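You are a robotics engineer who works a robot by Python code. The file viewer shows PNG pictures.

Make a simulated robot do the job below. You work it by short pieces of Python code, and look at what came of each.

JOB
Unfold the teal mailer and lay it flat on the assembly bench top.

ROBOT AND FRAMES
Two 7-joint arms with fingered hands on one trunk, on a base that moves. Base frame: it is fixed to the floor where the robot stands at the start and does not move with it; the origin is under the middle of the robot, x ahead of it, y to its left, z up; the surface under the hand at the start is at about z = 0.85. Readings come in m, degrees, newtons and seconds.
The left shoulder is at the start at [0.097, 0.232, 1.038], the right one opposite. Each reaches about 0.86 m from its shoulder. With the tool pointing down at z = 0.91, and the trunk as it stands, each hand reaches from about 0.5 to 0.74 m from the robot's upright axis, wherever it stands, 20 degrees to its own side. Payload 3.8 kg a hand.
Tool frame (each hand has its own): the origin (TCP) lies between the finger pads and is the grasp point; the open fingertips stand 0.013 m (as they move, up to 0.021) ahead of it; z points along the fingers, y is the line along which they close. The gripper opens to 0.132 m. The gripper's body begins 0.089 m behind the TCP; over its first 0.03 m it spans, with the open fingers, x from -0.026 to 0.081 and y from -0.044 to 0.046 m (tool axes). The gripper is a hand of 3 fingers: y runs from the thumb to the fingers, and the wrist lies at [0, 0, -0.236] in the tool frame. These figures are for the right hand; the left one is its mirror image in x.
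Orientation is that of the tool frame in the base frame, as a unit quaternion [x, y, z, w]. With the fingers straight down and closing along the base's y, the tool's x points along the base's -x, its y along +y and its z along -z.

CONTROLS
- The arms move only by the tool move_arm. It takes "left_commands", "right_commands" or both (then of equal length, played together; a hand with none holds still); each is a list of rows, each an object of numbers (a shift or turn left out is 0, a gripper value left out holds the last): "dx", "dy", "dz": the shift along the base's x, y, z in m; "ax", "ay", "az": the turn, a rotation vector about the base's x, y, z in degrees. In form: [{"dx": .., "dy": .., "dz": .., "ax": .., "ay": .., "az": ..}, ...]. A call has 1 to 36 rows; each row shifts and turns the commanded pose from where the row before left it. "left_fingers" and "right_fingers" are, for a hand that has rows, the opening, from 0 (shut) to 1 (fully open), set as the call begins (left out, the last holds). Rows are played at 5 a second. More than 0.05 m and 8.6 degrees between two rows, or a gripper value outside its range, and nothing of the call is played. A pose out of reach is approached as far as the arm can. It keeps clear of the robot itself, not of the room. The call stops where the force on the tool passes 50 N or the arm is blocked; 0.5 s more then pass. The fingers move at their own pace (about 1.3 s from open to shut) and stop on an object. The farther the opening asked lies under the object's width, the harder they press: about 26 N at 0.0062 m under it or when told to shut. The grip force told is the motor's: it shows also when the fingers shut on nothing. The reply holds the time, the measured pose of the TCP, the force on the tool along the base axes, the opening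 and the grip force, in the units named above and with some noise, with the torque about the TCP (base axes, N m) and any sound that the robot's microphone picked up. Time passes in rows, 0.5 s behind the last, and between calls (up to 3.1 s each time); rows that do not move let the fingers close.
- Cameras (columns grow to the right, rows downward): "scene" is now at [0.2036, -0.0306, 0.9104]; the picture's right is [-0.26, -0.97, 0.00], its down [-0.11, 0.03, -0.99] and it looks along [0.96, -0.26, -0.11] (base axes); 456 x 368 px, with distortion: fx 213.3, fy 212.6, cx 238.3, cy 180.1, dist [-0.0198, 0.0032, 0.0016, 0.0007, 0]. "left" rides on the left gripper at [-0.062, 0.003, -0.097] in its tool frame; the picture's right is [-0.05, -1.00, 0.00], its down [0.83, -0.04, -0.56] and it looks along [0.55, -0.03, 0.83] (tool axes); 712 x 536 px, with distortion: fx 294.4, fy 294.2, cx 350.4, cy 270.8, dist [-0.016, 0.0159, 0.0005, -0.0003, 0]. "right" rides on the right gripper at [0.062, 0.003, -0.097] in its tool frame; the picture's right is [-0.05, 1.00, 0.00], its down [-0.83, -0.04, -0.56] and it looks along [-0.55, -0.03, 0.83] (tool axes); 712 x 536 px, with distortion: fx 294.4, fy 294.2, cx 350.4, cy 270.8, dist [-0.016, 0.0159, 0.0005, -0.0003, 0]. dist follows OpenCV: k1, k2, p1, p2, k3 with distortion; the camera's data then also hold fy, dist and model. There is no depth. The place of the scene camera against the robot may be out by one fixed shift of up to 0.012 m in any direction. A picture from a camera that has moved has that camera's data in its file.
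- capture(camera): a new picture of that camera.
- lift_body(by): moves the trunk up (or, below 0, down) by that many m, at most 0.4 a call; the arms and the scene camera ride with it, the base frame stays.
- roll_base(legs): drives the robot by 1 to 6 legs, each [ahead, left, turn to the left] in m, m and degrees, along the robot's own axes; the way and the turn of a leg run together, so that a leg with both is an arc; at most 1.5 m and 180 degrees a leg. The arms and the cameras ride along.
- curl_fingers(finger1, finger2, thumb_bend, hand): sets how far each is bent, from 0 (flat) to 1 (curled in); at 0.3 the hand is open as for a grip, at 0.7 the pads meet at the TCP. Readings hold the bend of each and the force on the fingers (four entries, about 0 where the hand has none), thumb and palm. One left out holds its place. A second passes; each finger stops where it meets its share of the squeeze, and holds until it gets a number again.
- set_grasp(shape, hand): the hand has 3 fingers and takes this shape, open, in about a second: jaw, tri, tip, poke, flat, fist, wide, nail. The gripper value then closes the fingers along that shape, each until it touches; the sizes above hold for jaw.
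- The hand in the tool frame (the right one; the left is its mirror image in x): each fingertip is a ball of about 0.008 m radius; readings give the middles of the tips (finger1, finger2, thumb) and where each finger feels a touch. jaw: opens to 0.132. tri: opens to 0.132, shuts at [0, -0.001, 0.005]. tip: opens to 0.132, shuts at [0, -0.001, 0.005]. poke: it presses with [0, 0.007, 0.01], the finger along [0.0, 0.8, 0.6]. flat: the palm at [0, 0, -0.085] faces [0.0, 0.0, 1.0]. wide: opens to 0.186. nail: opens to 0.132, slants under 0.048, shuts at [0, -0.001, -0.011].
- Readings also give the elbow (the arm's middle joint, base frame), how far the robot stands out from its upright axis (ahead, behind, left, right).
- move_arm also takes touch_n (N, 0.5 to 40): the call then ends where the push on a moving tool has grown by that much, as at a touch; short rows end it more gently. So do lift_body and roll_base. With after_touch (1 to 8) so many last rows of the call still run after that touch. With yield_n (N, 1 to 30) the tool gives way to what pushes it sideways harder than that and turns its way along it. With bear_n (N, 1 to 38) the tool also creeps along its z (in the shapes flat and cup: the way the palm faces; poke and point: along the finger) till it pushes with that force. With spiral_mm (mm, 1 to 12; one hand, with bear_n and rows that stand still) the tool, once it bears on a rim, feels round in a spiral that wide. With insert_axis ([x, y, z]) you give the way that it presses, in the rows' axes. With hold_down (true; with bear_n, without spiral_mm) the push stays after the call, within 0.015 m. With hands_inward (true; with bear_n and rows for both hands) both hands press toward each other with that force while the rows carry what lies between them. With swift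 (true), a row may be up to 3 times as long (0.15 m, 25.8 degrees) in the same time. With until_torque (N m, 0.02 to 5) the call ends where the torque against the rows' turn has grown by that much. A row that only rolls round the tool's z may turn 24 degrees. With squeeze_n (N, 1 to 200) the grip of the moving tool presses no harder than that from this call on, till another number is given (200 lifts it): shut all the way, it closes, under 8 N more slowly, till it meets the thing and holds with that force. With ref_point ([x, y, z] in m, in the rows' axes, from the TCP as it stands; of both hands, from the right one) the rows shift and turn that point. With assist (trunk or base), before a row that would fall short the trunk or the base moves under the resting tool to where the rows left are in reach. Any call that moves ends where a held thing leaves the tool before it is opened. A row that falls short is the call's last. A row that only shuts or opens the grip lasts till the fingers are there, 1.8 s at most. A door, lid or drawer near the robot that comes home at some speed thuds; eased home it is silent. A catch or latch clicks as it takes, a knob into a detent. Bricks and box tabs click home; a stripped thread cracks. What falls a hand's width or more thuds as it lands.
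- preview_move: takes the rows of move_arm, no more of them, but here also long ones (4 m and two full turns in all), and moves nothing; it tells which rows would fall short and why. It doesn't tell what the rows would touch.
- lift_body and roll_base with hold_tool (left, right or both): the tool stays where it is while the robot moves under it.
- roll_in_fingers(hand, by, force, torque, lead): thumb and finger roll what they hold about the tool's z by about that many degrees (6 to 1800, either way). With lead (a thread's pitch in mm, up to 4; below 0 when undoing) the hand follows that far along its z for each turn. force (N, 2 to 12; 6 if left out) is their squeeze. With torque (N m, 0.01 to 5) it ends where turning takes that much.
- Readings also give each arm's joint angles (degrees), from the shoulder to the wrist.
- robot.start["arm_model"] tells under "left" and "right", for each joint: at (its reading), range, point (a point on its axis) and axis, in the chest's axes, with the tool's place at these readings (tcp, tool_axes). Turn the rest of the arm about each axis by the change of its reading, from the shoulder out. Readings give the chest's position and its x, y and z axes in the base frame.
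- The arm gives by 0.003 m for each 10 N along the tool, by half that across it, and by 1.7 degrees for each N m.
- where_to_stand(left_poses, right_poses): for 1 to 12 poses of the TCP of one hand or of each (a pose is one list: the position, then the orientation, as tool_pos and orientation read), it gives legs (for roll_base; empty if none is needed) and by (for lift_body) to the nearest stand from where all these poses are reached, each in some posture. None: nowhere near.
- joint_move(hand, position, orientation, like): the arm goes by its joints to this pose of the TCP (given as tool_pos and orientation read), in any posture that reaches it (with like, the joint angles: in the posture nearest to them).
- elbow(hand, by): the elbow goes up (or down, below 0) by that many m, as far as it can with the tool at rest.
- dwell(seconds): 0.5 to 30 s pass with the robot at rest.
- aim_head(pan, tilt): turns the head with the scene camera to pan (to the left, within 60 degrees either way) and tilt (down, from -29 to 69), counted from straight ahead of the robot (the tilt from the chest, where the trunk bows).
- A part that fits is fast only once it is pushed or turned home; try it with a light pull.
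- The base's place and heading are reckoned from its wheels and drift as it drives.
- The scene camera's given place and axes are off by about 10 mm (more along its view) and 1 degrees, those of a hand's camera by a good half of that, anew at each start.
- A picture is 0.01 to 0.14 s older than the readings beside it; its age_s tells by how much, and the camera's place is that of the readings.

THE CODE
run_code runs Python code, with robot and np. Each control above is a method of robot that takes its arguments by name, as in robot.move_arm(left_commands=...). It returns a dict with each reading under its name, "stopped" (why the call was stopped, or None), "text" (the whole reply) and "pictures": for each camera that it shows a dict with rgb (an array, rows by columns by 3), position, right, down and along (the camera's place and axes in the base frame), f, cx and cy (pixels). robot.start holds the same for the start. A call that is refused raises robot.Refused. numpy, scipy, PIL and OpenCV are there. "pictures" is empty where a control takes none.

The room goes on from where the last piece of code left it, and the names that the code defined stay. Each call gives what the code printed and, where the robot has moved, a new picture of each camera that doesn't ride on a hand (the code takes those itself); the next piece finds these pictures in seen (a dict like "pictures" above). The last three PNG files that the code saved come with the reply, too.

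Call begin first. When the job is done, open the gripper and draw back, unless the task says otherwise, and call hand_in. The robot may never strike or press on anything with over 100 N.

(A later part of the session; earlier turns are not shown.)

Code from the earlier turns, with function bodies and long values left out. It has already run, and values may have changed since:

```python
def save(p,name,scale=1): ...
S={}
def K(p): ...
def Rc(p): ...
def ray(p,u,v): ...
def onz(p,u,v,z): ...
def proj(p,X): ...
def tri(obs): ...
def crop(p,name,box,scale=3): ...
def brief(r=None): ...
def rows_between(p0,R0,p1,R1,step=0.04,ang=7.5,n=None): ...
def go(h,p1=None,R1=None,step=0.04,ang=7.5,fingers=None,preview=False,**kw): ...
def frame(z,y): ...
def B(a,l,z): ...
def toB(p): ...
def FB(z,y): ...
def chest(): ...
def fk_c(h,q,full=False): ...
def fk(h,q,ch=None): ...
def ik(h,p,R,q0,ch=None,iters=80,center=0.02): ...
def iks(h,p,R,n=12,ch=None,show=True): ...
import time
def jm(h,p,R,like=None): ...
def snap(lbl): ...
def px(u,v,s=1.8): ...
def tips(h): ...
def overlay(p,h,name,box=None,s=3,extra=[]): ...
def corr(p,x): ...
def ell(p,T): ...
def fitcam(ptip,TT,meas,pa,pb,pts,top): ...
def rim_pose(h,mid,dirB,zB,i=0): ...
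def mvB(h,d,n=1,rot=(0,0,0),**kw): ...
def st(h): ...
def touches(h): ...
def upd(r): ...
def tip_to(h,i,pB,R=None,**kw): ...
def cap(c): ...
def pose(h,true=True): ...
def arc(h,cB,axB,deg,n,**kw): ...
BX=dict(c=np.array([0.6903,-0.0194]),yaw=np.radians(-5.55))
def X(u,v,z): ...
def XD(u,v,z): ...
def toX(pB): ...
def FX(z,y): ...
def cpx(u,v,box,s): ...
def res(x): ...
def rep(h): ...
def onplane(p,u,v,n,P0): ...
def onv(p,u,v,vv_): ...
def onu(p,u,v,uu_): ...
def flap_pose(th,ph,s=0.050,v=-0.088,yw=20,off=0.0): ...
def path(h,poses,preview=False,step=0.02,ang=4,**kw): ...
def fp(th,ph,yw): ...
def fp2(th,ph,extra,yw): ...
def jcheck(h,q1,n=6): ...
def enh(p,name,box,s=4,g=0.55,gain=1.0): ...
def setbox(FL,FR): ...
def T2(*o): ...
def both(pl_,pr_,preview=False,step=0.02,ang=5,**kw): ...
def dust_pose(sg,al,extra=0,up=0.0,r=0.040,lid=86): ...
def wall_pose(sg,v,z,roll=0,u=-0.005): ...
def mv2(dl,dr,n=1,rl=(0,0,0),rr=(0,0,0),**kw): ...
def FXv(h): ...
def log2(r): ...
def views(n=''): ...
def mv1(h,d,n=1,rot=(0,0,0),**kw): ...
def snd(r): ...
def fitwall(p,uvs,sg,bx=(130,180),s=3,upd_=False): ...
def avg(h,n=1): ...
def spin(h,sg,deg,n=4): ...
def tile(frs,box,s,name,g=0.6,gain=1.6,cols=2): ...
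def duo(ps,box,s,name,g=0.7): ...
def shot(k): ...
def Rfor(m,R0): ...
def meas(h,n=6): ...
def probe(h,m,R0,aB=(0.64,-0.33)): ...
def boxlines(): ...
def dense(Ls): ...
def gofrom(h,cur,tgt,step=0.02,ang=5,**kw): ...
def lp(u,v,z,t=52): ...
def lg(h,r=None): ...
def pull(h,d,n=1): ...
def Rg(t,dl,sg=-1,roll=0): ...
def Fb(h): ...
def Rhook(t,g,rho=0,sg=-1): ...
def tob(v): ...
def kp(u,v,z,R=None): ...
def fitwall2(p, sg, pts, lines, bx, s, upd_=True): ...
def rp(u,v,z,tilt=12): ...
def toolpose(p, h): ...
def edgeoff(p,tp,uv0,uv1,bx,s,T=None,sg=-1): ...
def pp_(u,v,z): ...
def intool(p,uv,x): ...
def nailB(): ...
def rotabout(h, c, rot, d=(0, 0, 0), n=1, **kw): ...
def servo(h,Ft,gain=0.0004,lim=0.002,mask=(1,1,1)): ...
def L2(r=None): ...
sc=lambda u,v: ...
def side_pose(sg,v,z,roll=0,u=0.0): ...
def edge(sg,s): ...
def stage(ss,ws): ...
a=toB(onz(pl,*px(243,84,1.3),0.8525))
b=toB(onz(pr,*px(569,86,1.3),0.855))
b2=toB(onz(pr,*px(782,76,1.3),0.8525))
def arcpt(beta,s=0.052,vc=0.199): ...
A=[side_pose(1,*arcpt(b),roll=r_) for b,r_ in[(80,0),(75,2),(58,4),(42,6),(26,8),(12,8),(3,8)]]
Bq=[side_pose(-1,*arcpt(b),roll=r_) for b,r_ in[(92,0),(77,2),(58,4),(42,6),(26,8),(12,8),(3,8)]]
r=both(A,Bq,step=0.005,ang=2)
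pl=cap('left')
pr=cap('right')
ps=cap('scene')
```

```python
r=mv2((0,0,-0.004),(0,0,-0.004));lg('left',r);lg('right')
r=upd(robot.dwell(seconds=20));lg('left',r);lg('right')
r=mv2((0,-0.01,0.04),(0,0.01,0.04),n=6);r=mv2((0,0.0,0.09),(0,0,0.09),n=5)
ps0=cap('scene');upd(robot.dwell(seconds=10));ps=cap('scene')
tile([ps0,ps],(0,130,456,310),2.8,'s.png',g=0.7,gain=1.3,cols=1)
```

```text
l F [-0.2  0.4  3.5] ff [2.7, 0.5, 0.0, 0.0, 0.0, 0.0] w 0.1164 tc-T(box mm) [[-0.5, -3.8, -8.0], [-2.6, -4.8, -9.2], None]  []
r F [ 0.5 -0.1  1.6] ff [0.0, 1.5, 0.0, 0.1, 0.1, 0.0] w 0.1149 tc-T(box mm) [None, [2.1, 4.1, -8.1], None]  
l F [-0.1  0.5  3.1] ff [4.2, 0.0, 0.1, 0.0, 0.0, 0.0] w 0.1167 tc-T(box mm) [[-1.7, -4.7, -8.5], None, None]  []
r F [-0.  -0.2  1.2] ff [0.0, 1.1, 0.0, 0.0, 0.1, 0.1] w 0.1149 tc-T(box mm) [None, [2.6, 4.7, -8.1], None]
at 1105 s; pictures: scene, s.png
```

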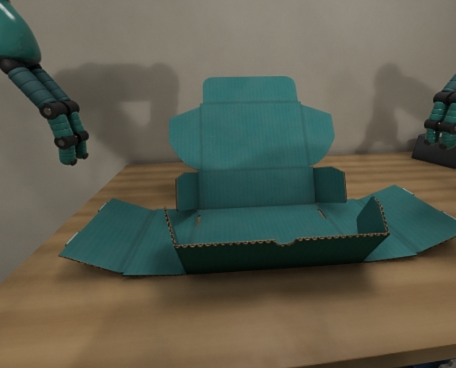

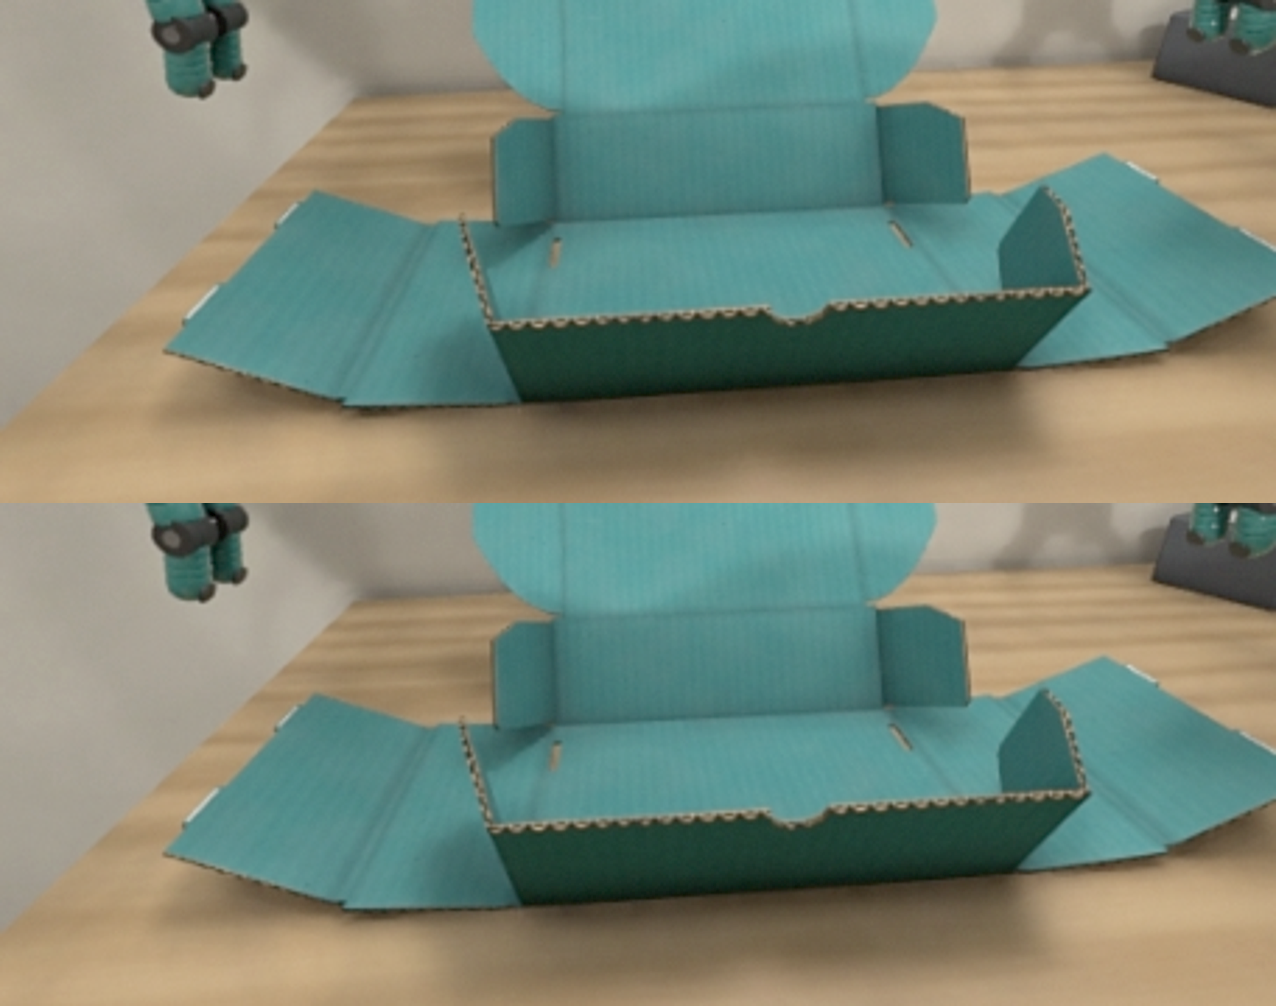

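```python
def scm(p,u,v,uu): return np.round(onu(p,*cpx(u,v,(0,130),2.8),uu),4)
print(scm(ps0,165,351,-0.07),scm(ps0,343,400,-0.07),scm(ps0,345,405,-0.0755),scm(ps0,521,401,-0.0755),scm(ps0,1018,366,-0.0755),scm(ps0,1166,350,-0.0755),scm(ps0,1106,153,0.07),scm(ps0,315,191,0.07))
A=[side_pose(1,0.246,0.90,roll=8),side_pose(1,0.25,0.862,roll=8)];Bq=[side_pose(-1,0.246,0.90,roll=8),side_pose(-1,0.25,0.862,roll=8)]
r=both(A,Bq,step=0.012,ang=2)
def press2(F=4,n=5):
    for k in range(n):
        dl=-0.0012 if FXv('left')[2]<F else 0;dr=-0.0012 if FXv('right')[2]<F else 0
        if not(dl or dr):break
        mv2((0,0,dl),(0,0,dr))
    lg('left');lg('right')
mv2((0,0,0),(0,0,0));press2()
upd(robot.dwell(seconds=30));upd(robot.dwell(seconds=30))
r=mv2((0,-0.004,0.04),(0,0.004,0.04),n=6);r=mv2((0,0.0,0.04),(0,0,0.04),n=3)
ps=cap('scene')
tile([ps0,ps],(0,130,456,310),2.8,'s.png',g=0.7,gain=1.3,cols=1)
```

```text
[-0.07    0.2522  0.8931] [-0.07    0.189   0.8592] [-0.0755  0.1853  0.8621] [-0.0755  0.1112  0.8572] [-0.0755 -0.1175  0.8552] [-0.0755 -0.1915  0.8577] [ 0.07   -0.2665  0.8875] [0.07   0.2546 0.8888]
  err [ 0.0005 -0.0023  0.0008] aerr 0.3 [98.3, 56.2, -102.9, 94.2, -85.5, 69.5, 145.9]
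left stop None B [0.717  0.2324 0.8775] F [ 0.4 -0.7  0.7] ff [0.5, 0.4, 0.0, 0.0, 0.1, 0.0] w 0.1162 {}
  err [ 0.001  -0.0013 -0.0011] aerr 0.5 [67.2, 72.9, -65.8, 90.7, -99.0, 83.1, 124.2]
right stop None B [ 0.7119 -0.3961  0.8741] F [-0.2 -0.7  3.8] ff [1.9, 1.2, 0.0, 0.1, 0.0, 0.0] w 0.1148 {}
l F [-0.2  1.3  5.4] ff [4.7, 0.1, 0.0, 0.0, 0.0, 0.1] w 0.1154 tc-T(box mm) [[1.0, -2.7, -7.9], None, None]  
r F [ 0.4 -2.   5.8] ff [0.3, 5.8, 0.1, 0.0, 0.0, 0.0] w 0.1149 tc-T(box mm) [[-4.3, 4.8, -7.2], [-3.0, 4.0, -8.6], None]
at 1175 s; pictures: scene, s.png
```

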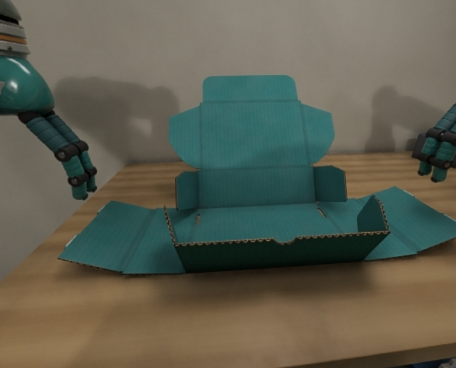

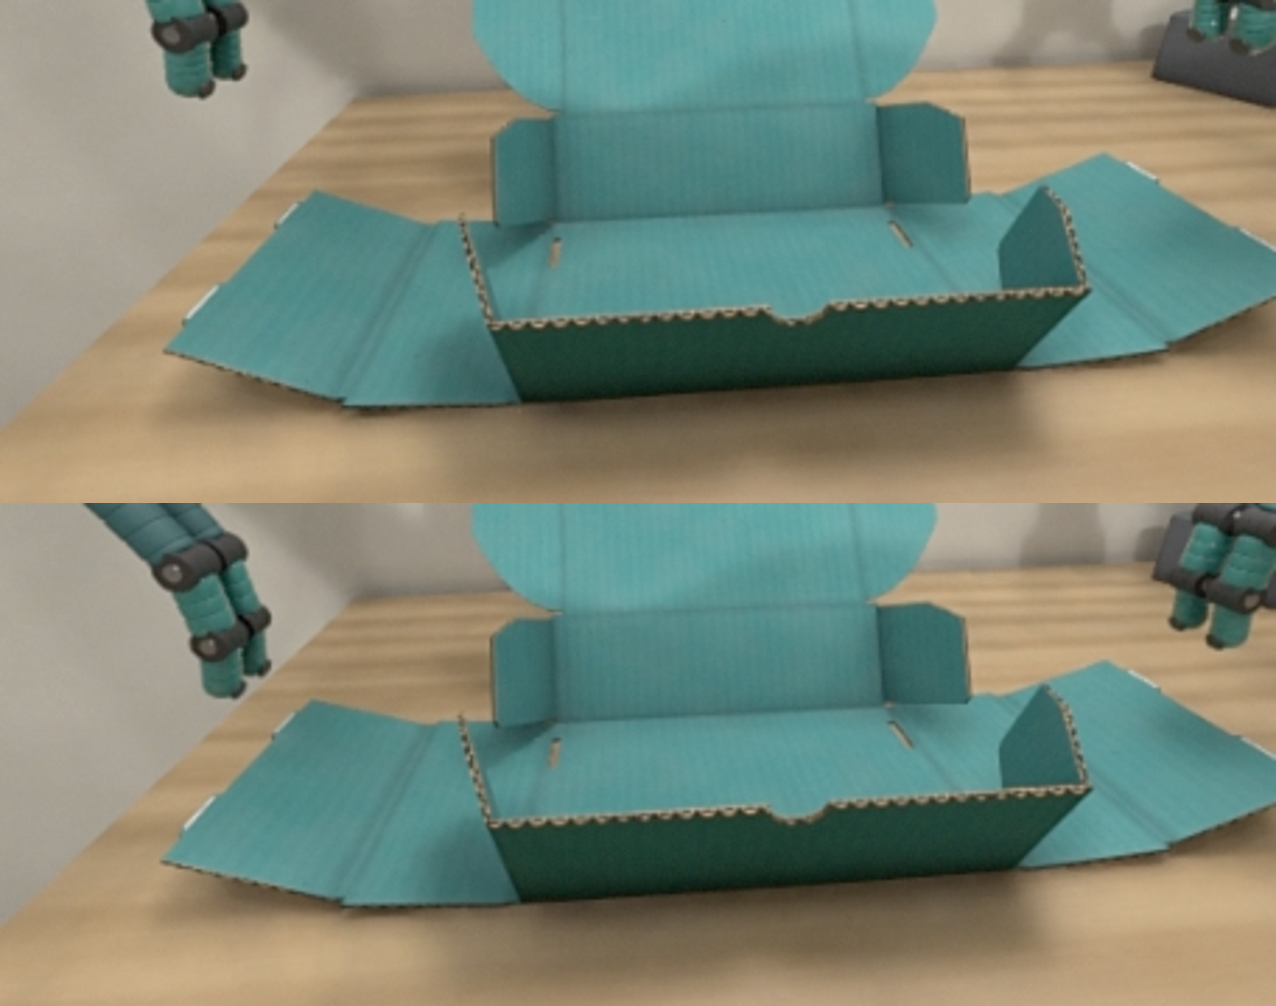

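```python
ps1=ps
upd(robot.move_arm(right_commands=[{}]*4,right_fingers=0.33));print(S['right_fingertips'])
Tr=np.array(S['right_fingertips']);Rr=FX([0,0,-1],[0,1,0]);mid=Tr[:2].mean(0)
A=[side_pose(1,0.246,0.90,roll=8),side_pose(1,0.25,0.863,roll=8)]
Bq=[(B(*X(0,-0.192,0.92))-Rr.apply(mid),Rr),(B(*X(0,-0.194,0.867))-Rr.apply(mid),Rr)]
r=both(A,Bq,step=0.012,ang=3)
mv2((0,0,0),(0,0,0));press2(F=4,n=8)
for k in range(10):
    if FXv('right')[2]>16:break
    mv1('right',(0,0,-0.0012))
lg('right');rep('right');pr=cap('right');save(pr,'r.png',1.3)
for k in range(6): upd(robot.dwell(seconds=30))
r=mv2((0,-0.004,0.04),(0,0.004,0.04),n=6);r=mv2((0,0.0,0.04),(0,0,0.04),n=3)
ps=cap('scene')
tile([ps1,ps],(0,130,456,310),2.8,'s.png',g=0.7,gain=1.3,cols=1)
```

```text
[[0.0119, 0.0298, 0.0055], [-0.012, 0.0305, 0.0049], [-0.0004, -0.0297, 0.0047]]
  err [-0.0012 -0.0006  0.0006] aerr 0.3 [98.6, 56.1, -103.4, 94.4, -85.3, 69.5, 145.9]
left stop None B [0.7159 0.2332 0.8759] F [-0.1 -0.  -0.4] ff [0.1, 0.2, 0.0, 0.0, 0.0, 0.0] w 0.1158 {}
  err [-0.0007  0.0024 -0.0007] aerr 0.2 [68.1, 66.9, -64.3, 94.4, -96.2, 82.0, 132.5]
right stop None B [ 0.7128 -0.3037  0.8714] F [-0.2  0.4  0.2] ff [0.0, 0.0, 0.0, 0.0, 0.2, 0.0] w 0.0433 {}
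l F [0.2 1.  6.2] ff [7.2, 0.0, 0.0, 0.0, 0.1, 0.0] w 0.1164 tc-T(box mm) [[0.7, -6.4, -7.7], None, None]  
r F [-1.2 -0.   7.3] ff [3.7, 2.9, 0.0, 0.0, 0.7, 0.0] w 0.0428 tc-T(box mm) [[-0.9, -0.3, -11.4], [-1.6, 0.5, -10.3], [-1.8, -2.8, -9.6]]  
r F [-3.  -1.6 17.6] ff [5.2, 6.5, 0.1, 0.1, 6.2, 0.1] w 0.0424 tc-T(box mm) [[-1.9, -0.3, -8.5], [-1.5, -0.5, -9.2], [-2.0, -2.9, -9.4]]  
  tips [[-0.0131, -0.1925, 0.8629], [0.0105, -0.1926, 0.8632], [-0.0011, -0.2532, 0.8644]] touch [[-0.015, -0.1928, 0.8544], [0.009, -0.1931, 0.854], [-0.0032, -0.2561, 0.855]]
at 1373 s; pictures: scene, r.png, s.png
```

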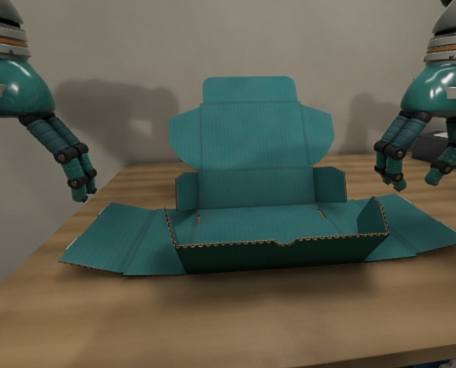

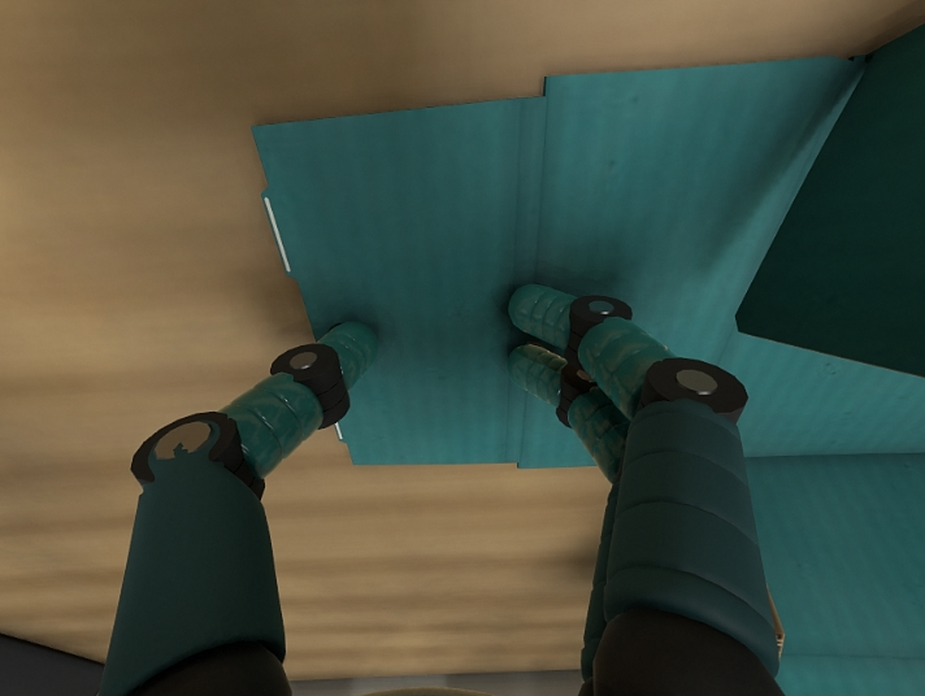

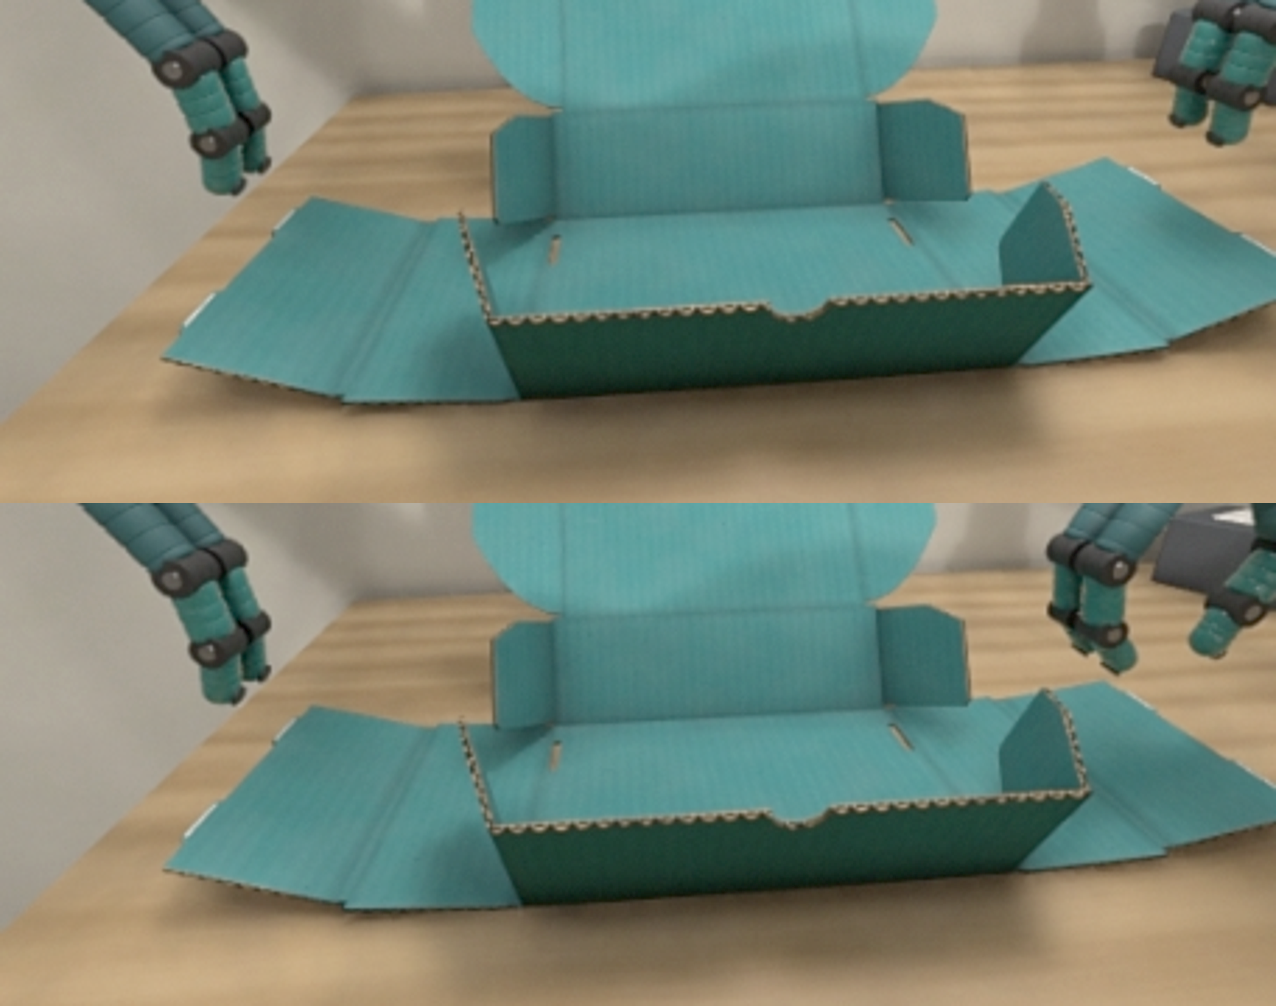

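```python
ps1=ps
upd(robot.move_arm(left_commands=[{}]*4,left_fingers=0.33))
TI=np.array([0,0.030,0.005])
def iron_pose(sg,u,v,z,roll=0):
    r=np.radians(roll);R=FX([0,sg*np.sin(r),-np.cos(r)],[0,-sg,0]);return B(*X(u,sg*v,z))-R.apply(TI),R
A=[iron_pose(1,0,0.193,0.92,1),iron_pose(1,0,0.194,0.867,1)];Bq=[iron_pose(-1,0,0.196,0.92,1),iron_pose(-1,0,0.197,0.867,1)]
r=both(A,Bq,step=0.012,ang=3)
mv2((0,0,0),(0,0,0));press2(F=20,n=16);rep('left');rep('right')
pl=cap('left');pr=cap('right');tile([pl,pr],(100,0,620,400),1.3,'l.png',g=0.8,gain=1.2)
upd(robot.dwell(seconds=5))
r=mv2((0,-0.004,0.04),(0,0.004,0.04),n=6);r=mv2((0,0.0,0.04),(0,0,0.04),n=3)
ps=cap('scene')
tile([ps1,ps],(0,130,456,310),2.8,'s.png',g=0.7,gain=1.3,cols=1)
```

```text
err [-0.0011 -0.0029 -0.0008] aerr 0.2 [98.1, 47.8, -99.6, 91.9, -82.6, 66.4, 151.0]
left stop None B [0.7147 0.1403 0.8724] F [ 0.5  0.3 -0.1] ff [0.0, 0.0, 0.1, 0.1, 0.1, 0.0] w 0.0435 {}
  err [0.0035 0.0002 0.0005] aerr 0.3 [68.1, 66.4, -63.6, 93.3, -96.6, 82.9, 131.8]
right stop None B [ 0.7145 -0.3075  0.8725] F [0.  0.3 0.5] ff [0.0, 0.0, 0.0, 0.1, 0.2, 0.1] w 0.0436 {}
l F [-1.3  6.2 22. ] ff [14.9, 10.2, 0.0, 0.0, 0.7, 0.1] w 0.0441 tc-T(box mm) [[-3.0, 1.0, -9.0], [-5.5, 0.1, -7.7], [-2.8, 1.8, -10.4]]  
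r F [-1.2 -3.7 20.5] ff [12.4, 6.9, 0.0, 0.0, 1.7, 0.0] w 0.0441 tc-T(box mm) [[-0.0, -1.2, -9.4], [-2.1, -0.2, -9.2], [-2.4, -3.0, -10.6]]  
  tips [[-0.0127, 0.1937, 0.862], [0.012, 0.1939, 0.8614], [-0.0005, 0.2557, 0.8634]] touch [[-0.0158, 0.1947, 0.853], [0.0065, 0.194, 0.8537], [-0.0034, 0.2575, 0.853]]
  tips [[-0.0104, -0.1964, 0.8623], [0.0144, -0.1969, 0.862], [0.0017, -0.2573, 0.8639]] touch [[-0.0105, -0.1976, 0.8529], [0.0122, -0.1971, 0.8528], [-0.0008, -0.2603, 0.8533]]
at 1404 s; pictures: scene, l.png, s.png
```

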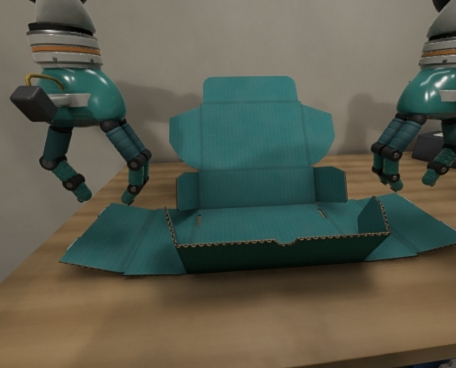

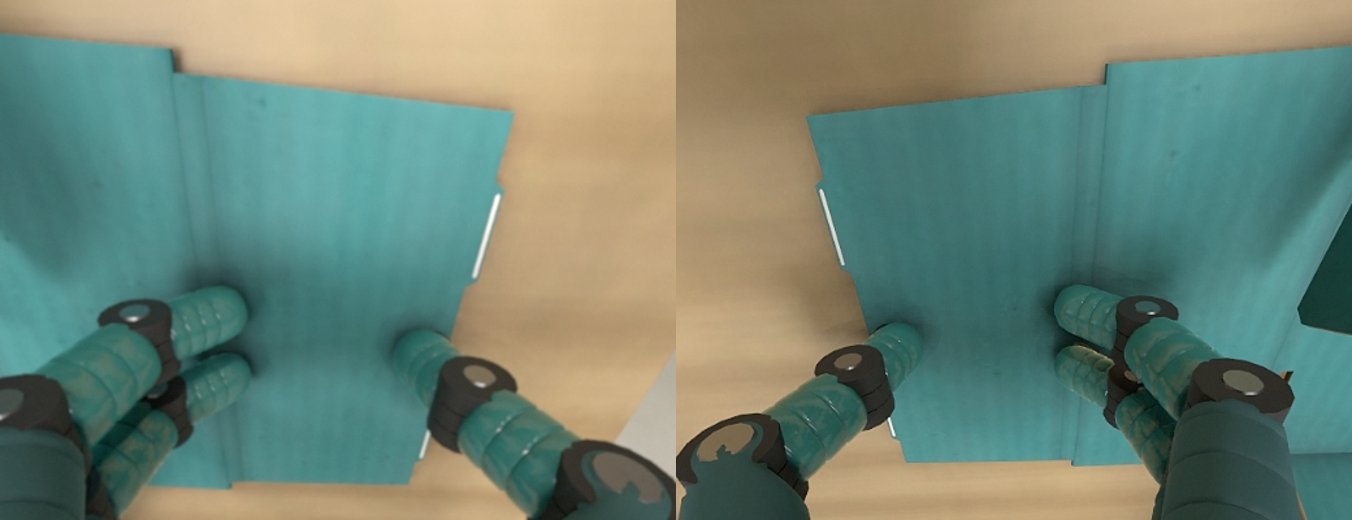

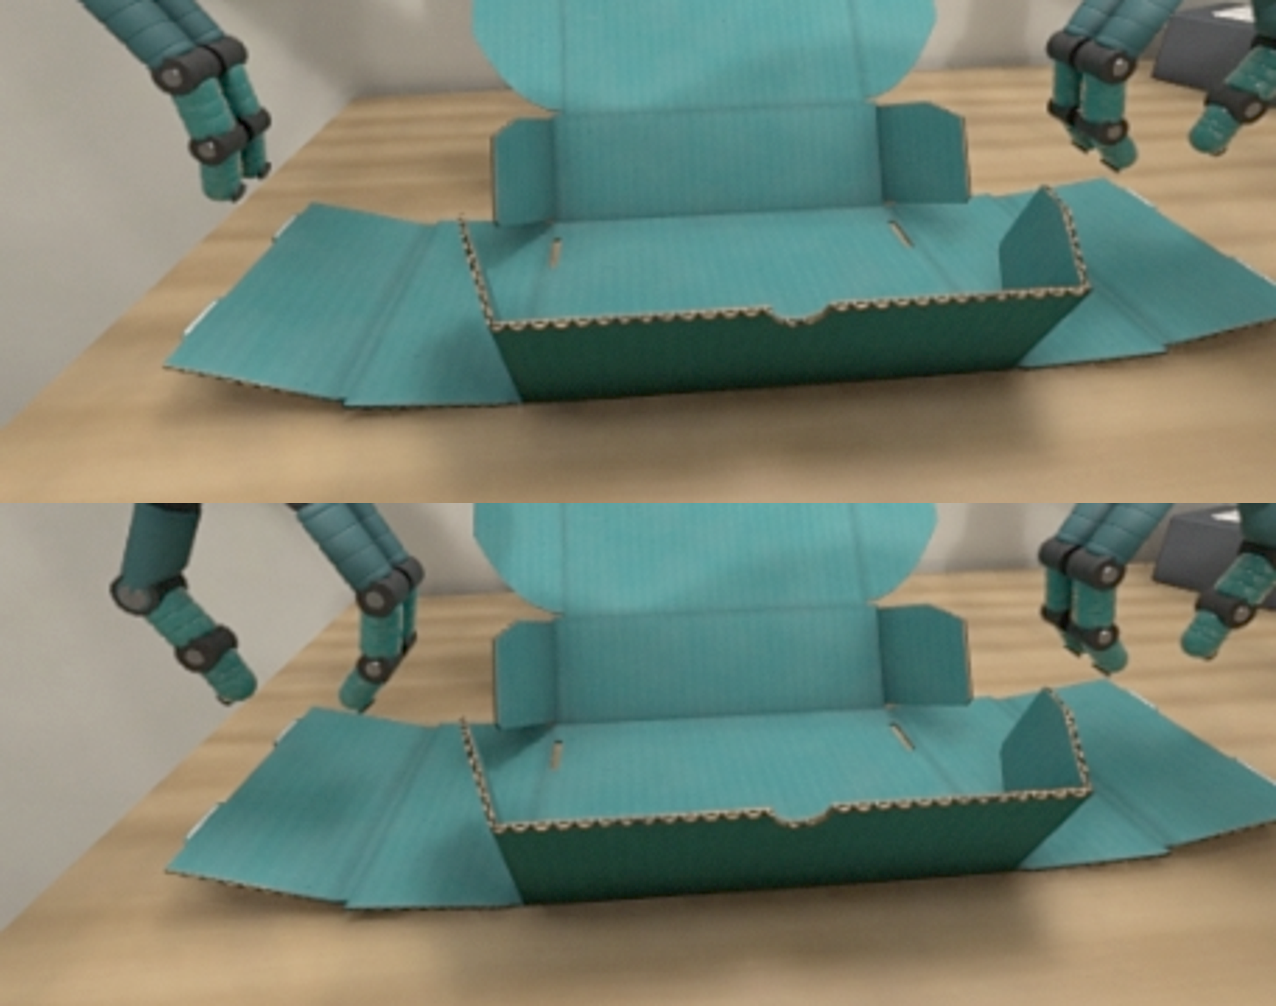

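```python
ps1=ps;t0=time.time()
A=[iron_pose(1,0,0.192,0.92,0),iron_pose(1,0,0.193,0.866,0)];Bq=[iron_pose(-1,0,0.192,0.92,0),iron_pose(-1,0,0.193,0.866,0)]
r=both(A,Bq,step=0.012,ang=3)
mv2((0,0,0),(0,0,0));press2(F=13,n=16)
for k in range(16): upd(robot.dwell(seconds=30))
lg('left');lg('right')
r=mv2((0,-0.004,0.04),(0,0.004,0.04),n=6);r=mv2((0,0.0,0.04),(0,0,0.04),n=3)
ps=cap('scene')
tile([ps1,ps],(0,130,456,310),2.8,'s.png',g=0.7,gain=1.3,cols=1);print(time.time()-t0)
```

```text
err [-0.0003  0.0003 -0.0028] aerr 0.1 [97.5, 48.6, -99.5, 92.0, -82.5, 65.3, 150.2]
left stop None B [0.7161 0.1432 0.8686] F [ 0.8 -0.1 -0.1] ff [0.1, 0.0, 0.0, 0.0, 0.4, 0.0] w 0.0441 {}
  err [-0.0017 -0.0003  0.0005] aerr 0.2 [68.1, 67.1, -64.2, 94.8, -96.2, 82.0, 132.7]
right stop None B [ 0.7117 -0.3031  0.8697] F [-0.1 -0.2  0.3] ff [0.0, 0.0, 0.0, 0.1, 0.1, 0.0] w 0.043 {}
l F [-0.2 -0.1 14. ] ff [6.3, 0.1, 0.0, 0.0, 7.5, 0.1] w 0.0439 tc-T(box mm) [[-1.3, 1.1, -9.0], None, [-1.6, 2.8, -9.6]]  
r F [-1.2  0.2 17.4] ff [7.2, 2.7, 0.0, 0.1, 8.0, 0.1] w 0.0436 tc-T(box mm) [[-0.5, 0.8, -10.7], [-5.5, 0.6, -8.6], [-1.3, -3.1, -10.4]]  
l F [ 0.1 -0.3 13.2] ff [5.9, 0.7, 0.1, 0.0, 5.9, 0.1] w 0.0445 tc-T(box mm) [[-0.6, -0.2, -9.2], [-3.0, 0.4, -9.6], [-1.4, 1.8, -10.1]]  
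r F [ 0.   0.2 15.7] ff [6.7, 5.2, 0.1, 0.0, 5.7, 0.0] w 0.0445 tc-T(box mm) [[-4.5, -0.9, -8.0], [-4.6, 0.5, -8.5], [-3.2, -4.7, -8.5]]  
950.3440618515015
at 1899 s; pictures: scene, s.png
```

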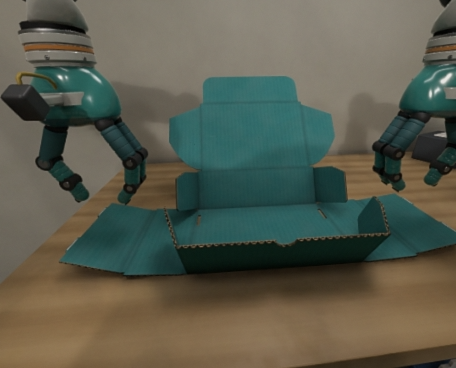

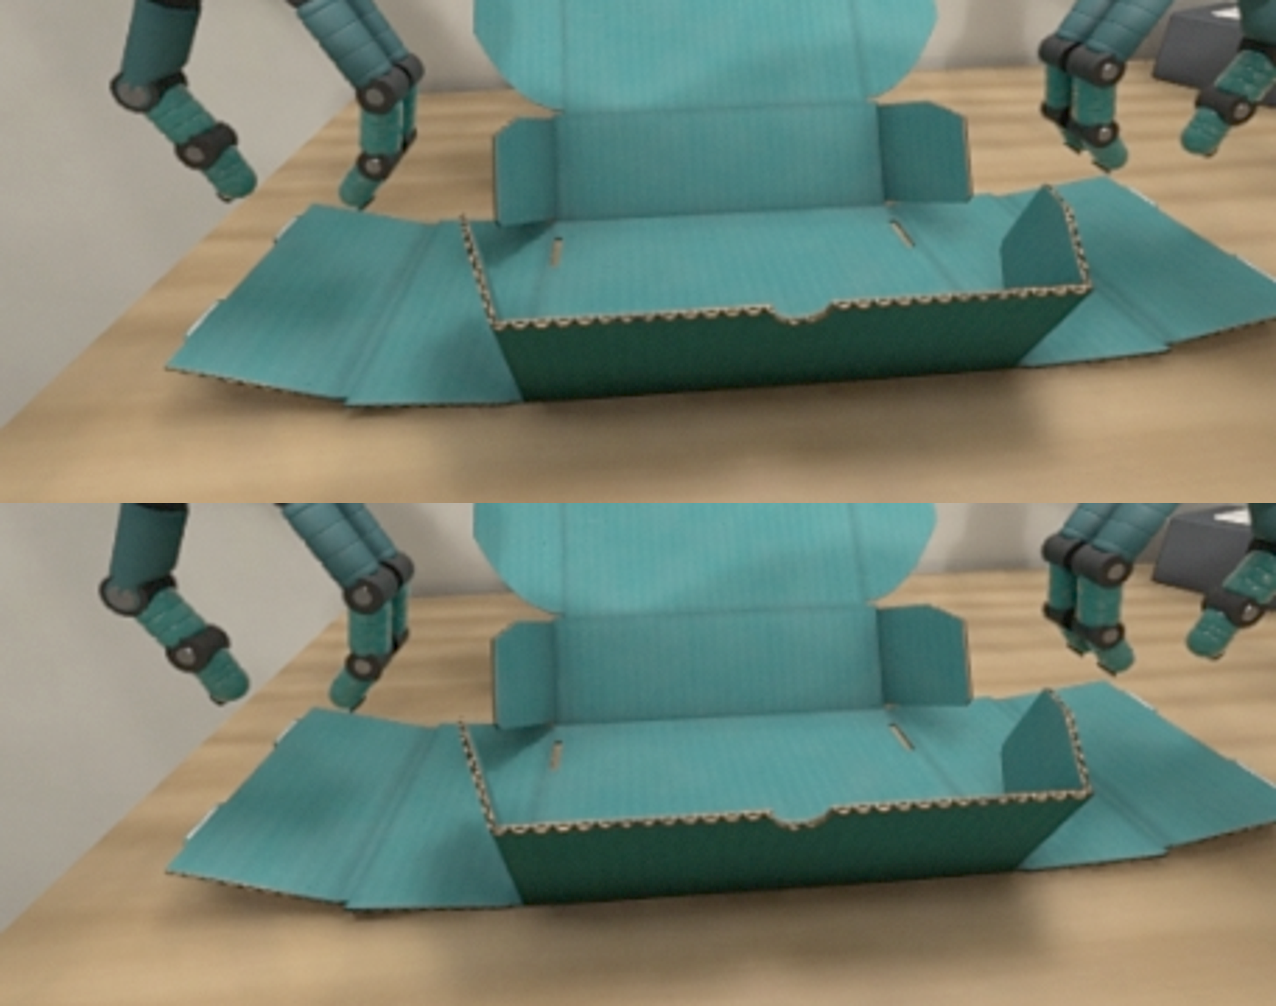

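```python
upd(robot.move_arm(left_commands=[{}]*4,right_commands=[{}]*4,left_fingers=0.88,right_fingers=0.88))
r=both([side_pose(1,0.14,1.0,u=-0.02),side_pose(1,0.03,1.05,u=-0.04)],[side_pose(-1,0.14,1.0,u=-0.02),side_pose(-1,0.03,1.05,u=-0.04)],step=0.03)
pl=cap('left');pr=cap('right');ps=cap('scene');save(pl,'l.png',1.6);save(pr,'r.png',1.6)
```

```text
err [-0.0007  0.0001  0.0028] aerr 0.2 [117.5, 40.3, -89.1, 91.0, -66.8, 81.8, 161.3]
left stop None B [0.6746 0.016  1.0583] F [-0.6  0.4  0.5] ff [0.1, 0.1, 0.1, 0.0, 0.0, 0.0] w 0.1165 {}
  err [-0.0008 -0.001   0.0015] aerr 0.4 [89.8, 61.1, -58.3, 104.1, -81.2, 101.3, 154.6]
right stop None B [ 0.6734 -0.1768  1.0553] F [-1.5 -0.7 -0.6] ff [0.1, 0.0, 0.1, 0.0, 0.0, 0.1] w 0.1161 {}
at 1903 s; pictures: scene, l.png, r.png
```

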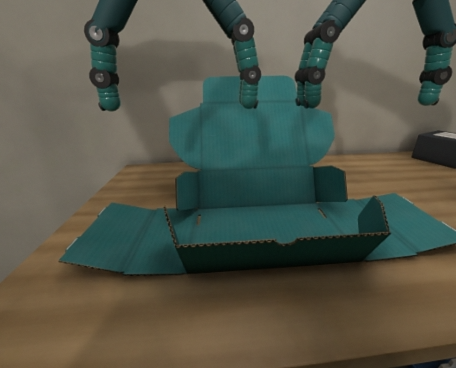

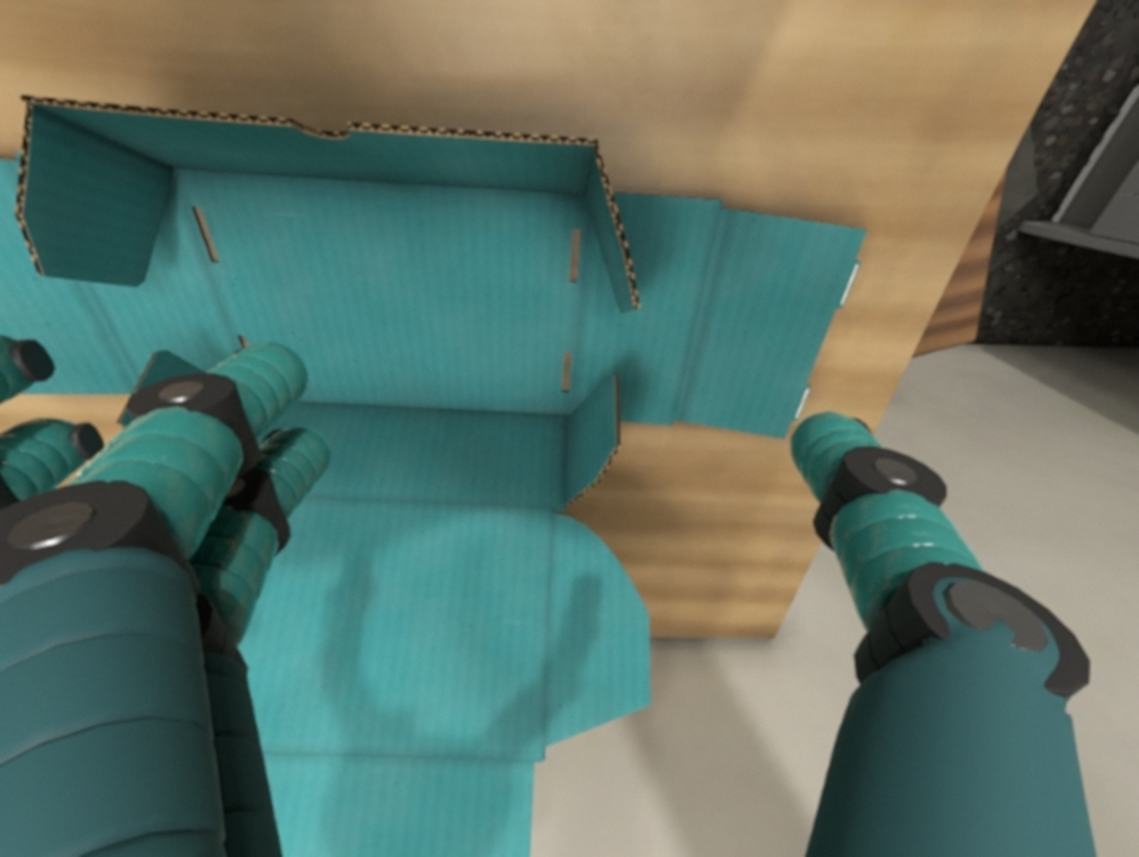

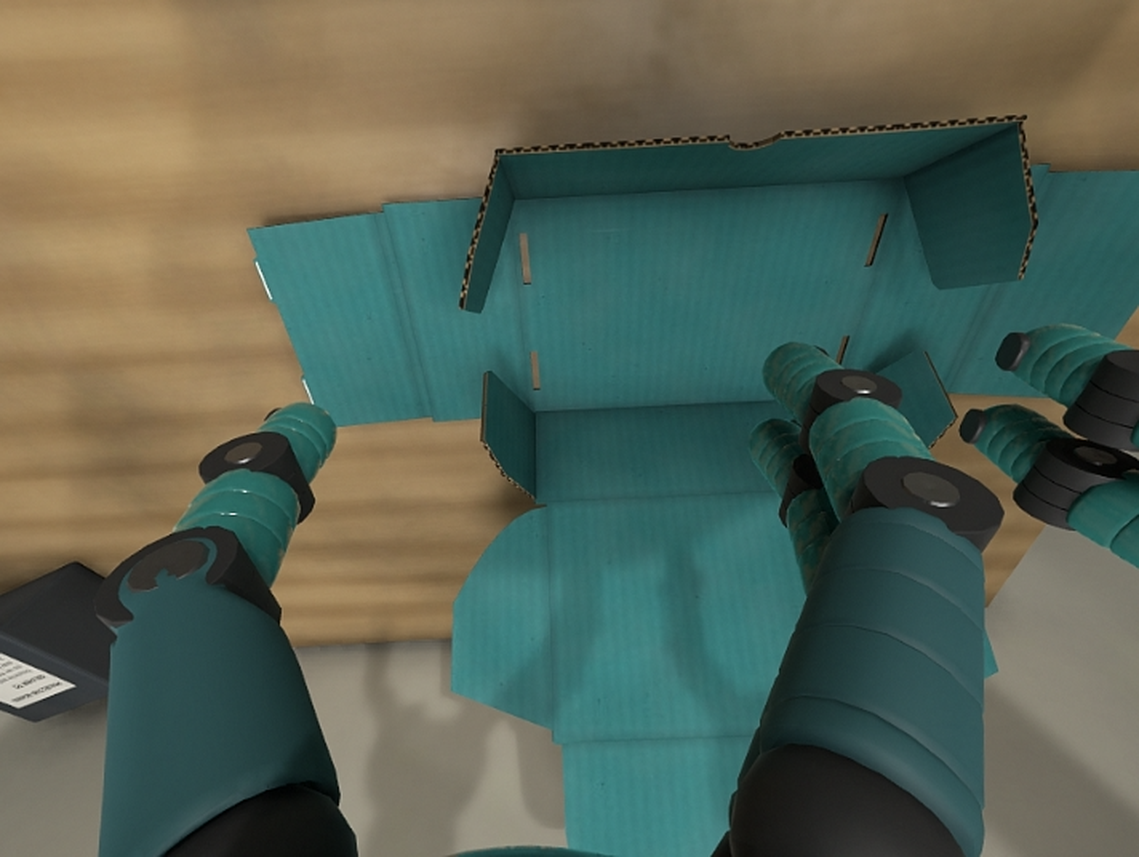

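```python
fl=[toB(onz(pr,*px(905,178,1.6),0.8525)),toB(onz(pl,*px(585,194,1.6),0.8525)),toB(onz(pl,*px(568,415,1.6),0.8525)),toB(onz(pr,*px(515,199,1.6),0.8525)),toB(onz(pl,*px(175,168,1.6),0.8525)),toB(onz(pr,*px(535,411,1.6),0.8525))]
print([np.round(toX(a),4) for a in fl])
for nm,a,b in[('front top L',(597,142),(1025,117)),('front top R',(24,97),(497,151)),('FL ear tip top',(638,308),(1022,279)),('FL ear tip bot',(622,311),(938,290)),('FR ear tip top',(41,274),(462,307)),('FR ear tip bot',(138,286),(478,313)),('BL ear tip bot',(615,377),(924,351)),('BL ear tip top',(619,443),(957,416)),('BR ear tip bot',(160,351),(487,372)),('BR ear tip top',(121,420),(483,440)),('dust L corner',(650,706),(997,671))]:
    print(nm,end=' ');T2((pl,*a,1.6),(pr,*b,1.6))
sc=lambda u,v:(ps,u,v,1)
print('back top L',onv(pl,*px(567,506,1.6),0.112),'back top R',onv(pr,*px(538,501,1.6),-0.112),'lid far L',onv(pl,*px(544,757,1.6),0.107),'R',onv(pr,*px(553,741,1.6),-0.107))
```

```text
[array([-0.0718,  0.1066,  0.8525]), array([-0.0703,  0.1092,  0.8525]), array([0.0771, 0.1075, 0.8525]), array([-0.0708, -0.12  ,  0.8525]), array([-0.0724, -0.1186,  0.8525]), array([ 0.0767, -0.1192,  0.8525])]
front top L [-0.0987  0.1104  0.9127] [[0.2, -2.0], [-0.9, 2.0]]
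front top R [-0.0995 -0.1198  0.9171] [[0.6, 1.3], [-0.1, -1.1]]
FL ear tip top [-0.0311  0.1358  0.9232] [[0.2, -2.1], [-0.4, 2.0]]
FL ear tip bot [-0.0117  0.135   0.8745] [[0.1, -0.8], [-0.1, 0.8]]
FR ear tip top [-0.0324 -0.1447  0.9266] [[0.1, 0.7], [-0.1, -0.6]]
FR ear tip bot [-0.0124 -0.1466  0.8782] [[0.2, 1.1], [-0.1, -1.1]]
BL ear tip bot [0.0251 0.1338 0.8856] [[0.1, -2.3], [-0.1, 2.2]]
BL ear tip top [0.0466 0.1348 0.9277] [[0.0, -1.6], [0.1, 1.5]]
BR ear tip bot [ 0.0246 -0.1449  0.8856] [[0.0, 0.9], [-0.1, -0.9]]
BR ear tip top [ 0.0471 -0.1444  0.9298] [[-0.1, 1.5], [-0.1, -1.4]]
dust L corner [0.1812 0.1612 1.0059] [[-0.2, -2.0], [1.0, 2.0]]
back top L [0.1772 0.112  0.8416] back top R [ 0.0725 -0.112   0.959 ] lid far L [0.9405 0.107  0.7349] R [ 0.1663 -0.107   1.0454]
at 1903 s; pictures: none, as the robot has not moved
```

```python
BX['c']=X(0.003,-0.0055,0)[:2];print(BX['c'],np.degrees(BX['yaw']))
print('cabinet',toB(onz(pl,*px(1020,228,1.6),0.1)),toB(onz(pl,*px(1139,255,1.6),0.1)))
print('left edge',[np.round(toB(onz(pl,*px(u,v,1.6),0.85)),4) for u,v in[(1092,2),(914,356),(775,638)]],'back',toB(onz(pr,*px(300,648,1.6),0.85)))
upd(robot.aim_head(pan=55,tilt=40));p=cap('scene');save(p,'s.png',2.2);upd(robot.aim_head(pan=0,tilt=35));ps=cap('scene');save(ps,'m.png',2.2)
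print(S['stands out'],S['robot x, y, heading'])
```

```text
[ 0.7167 -0.0871] -0.6295094183844183
cabinet [0.7648 0.9565 0.1   ] [0.8127 1.224  0.1   ]
left edge [array([0.5603, 0.2576, 0.85  ]), array([0.7364, 0.2606, 0.85  ]), array([1.0655, 0.2597, 0.85  ])] back [ 1.0973 -0.5025  0.85  ]
[0.492, 0.28, 0.354, 0.497] [0.2241, -0.0557, -14.9]
at 1907 s; pictures: scene, s.png, m.png
```

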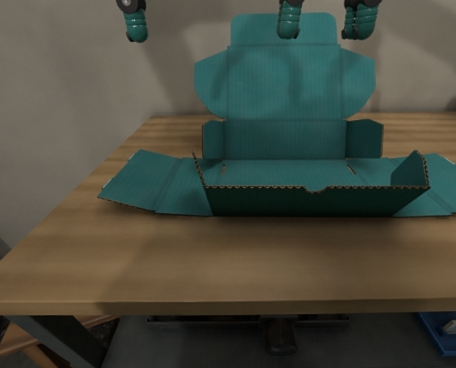

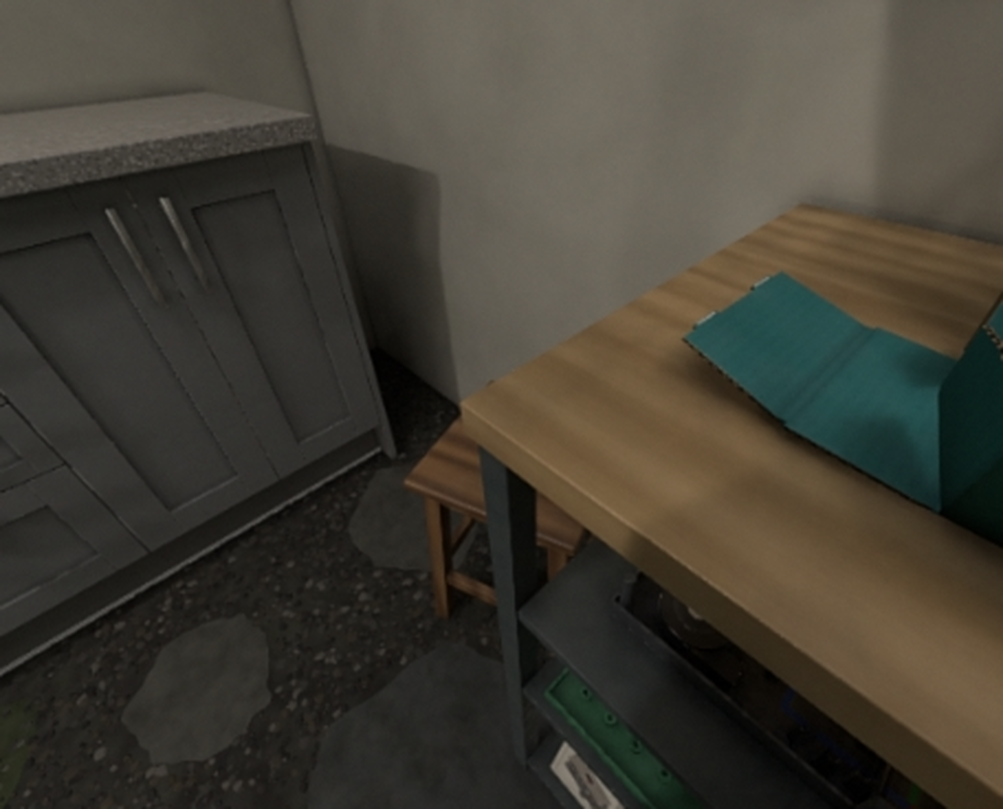

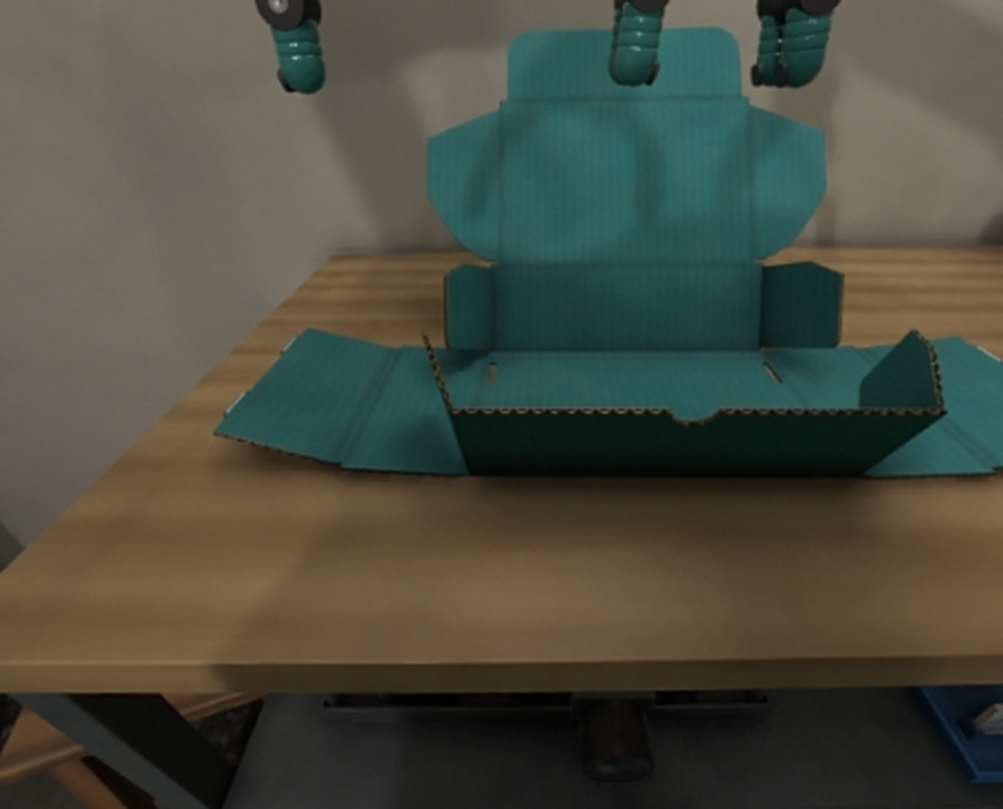

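```python
ps=cap('scene'); pl=cap('left'); pr=cap('right')
save(ps,'s.png',2); save(pl,'l.png',1); save(pr,'r.png',1)
```

```text
at 1907 s; pictures: s.png, l.png, r.png
```

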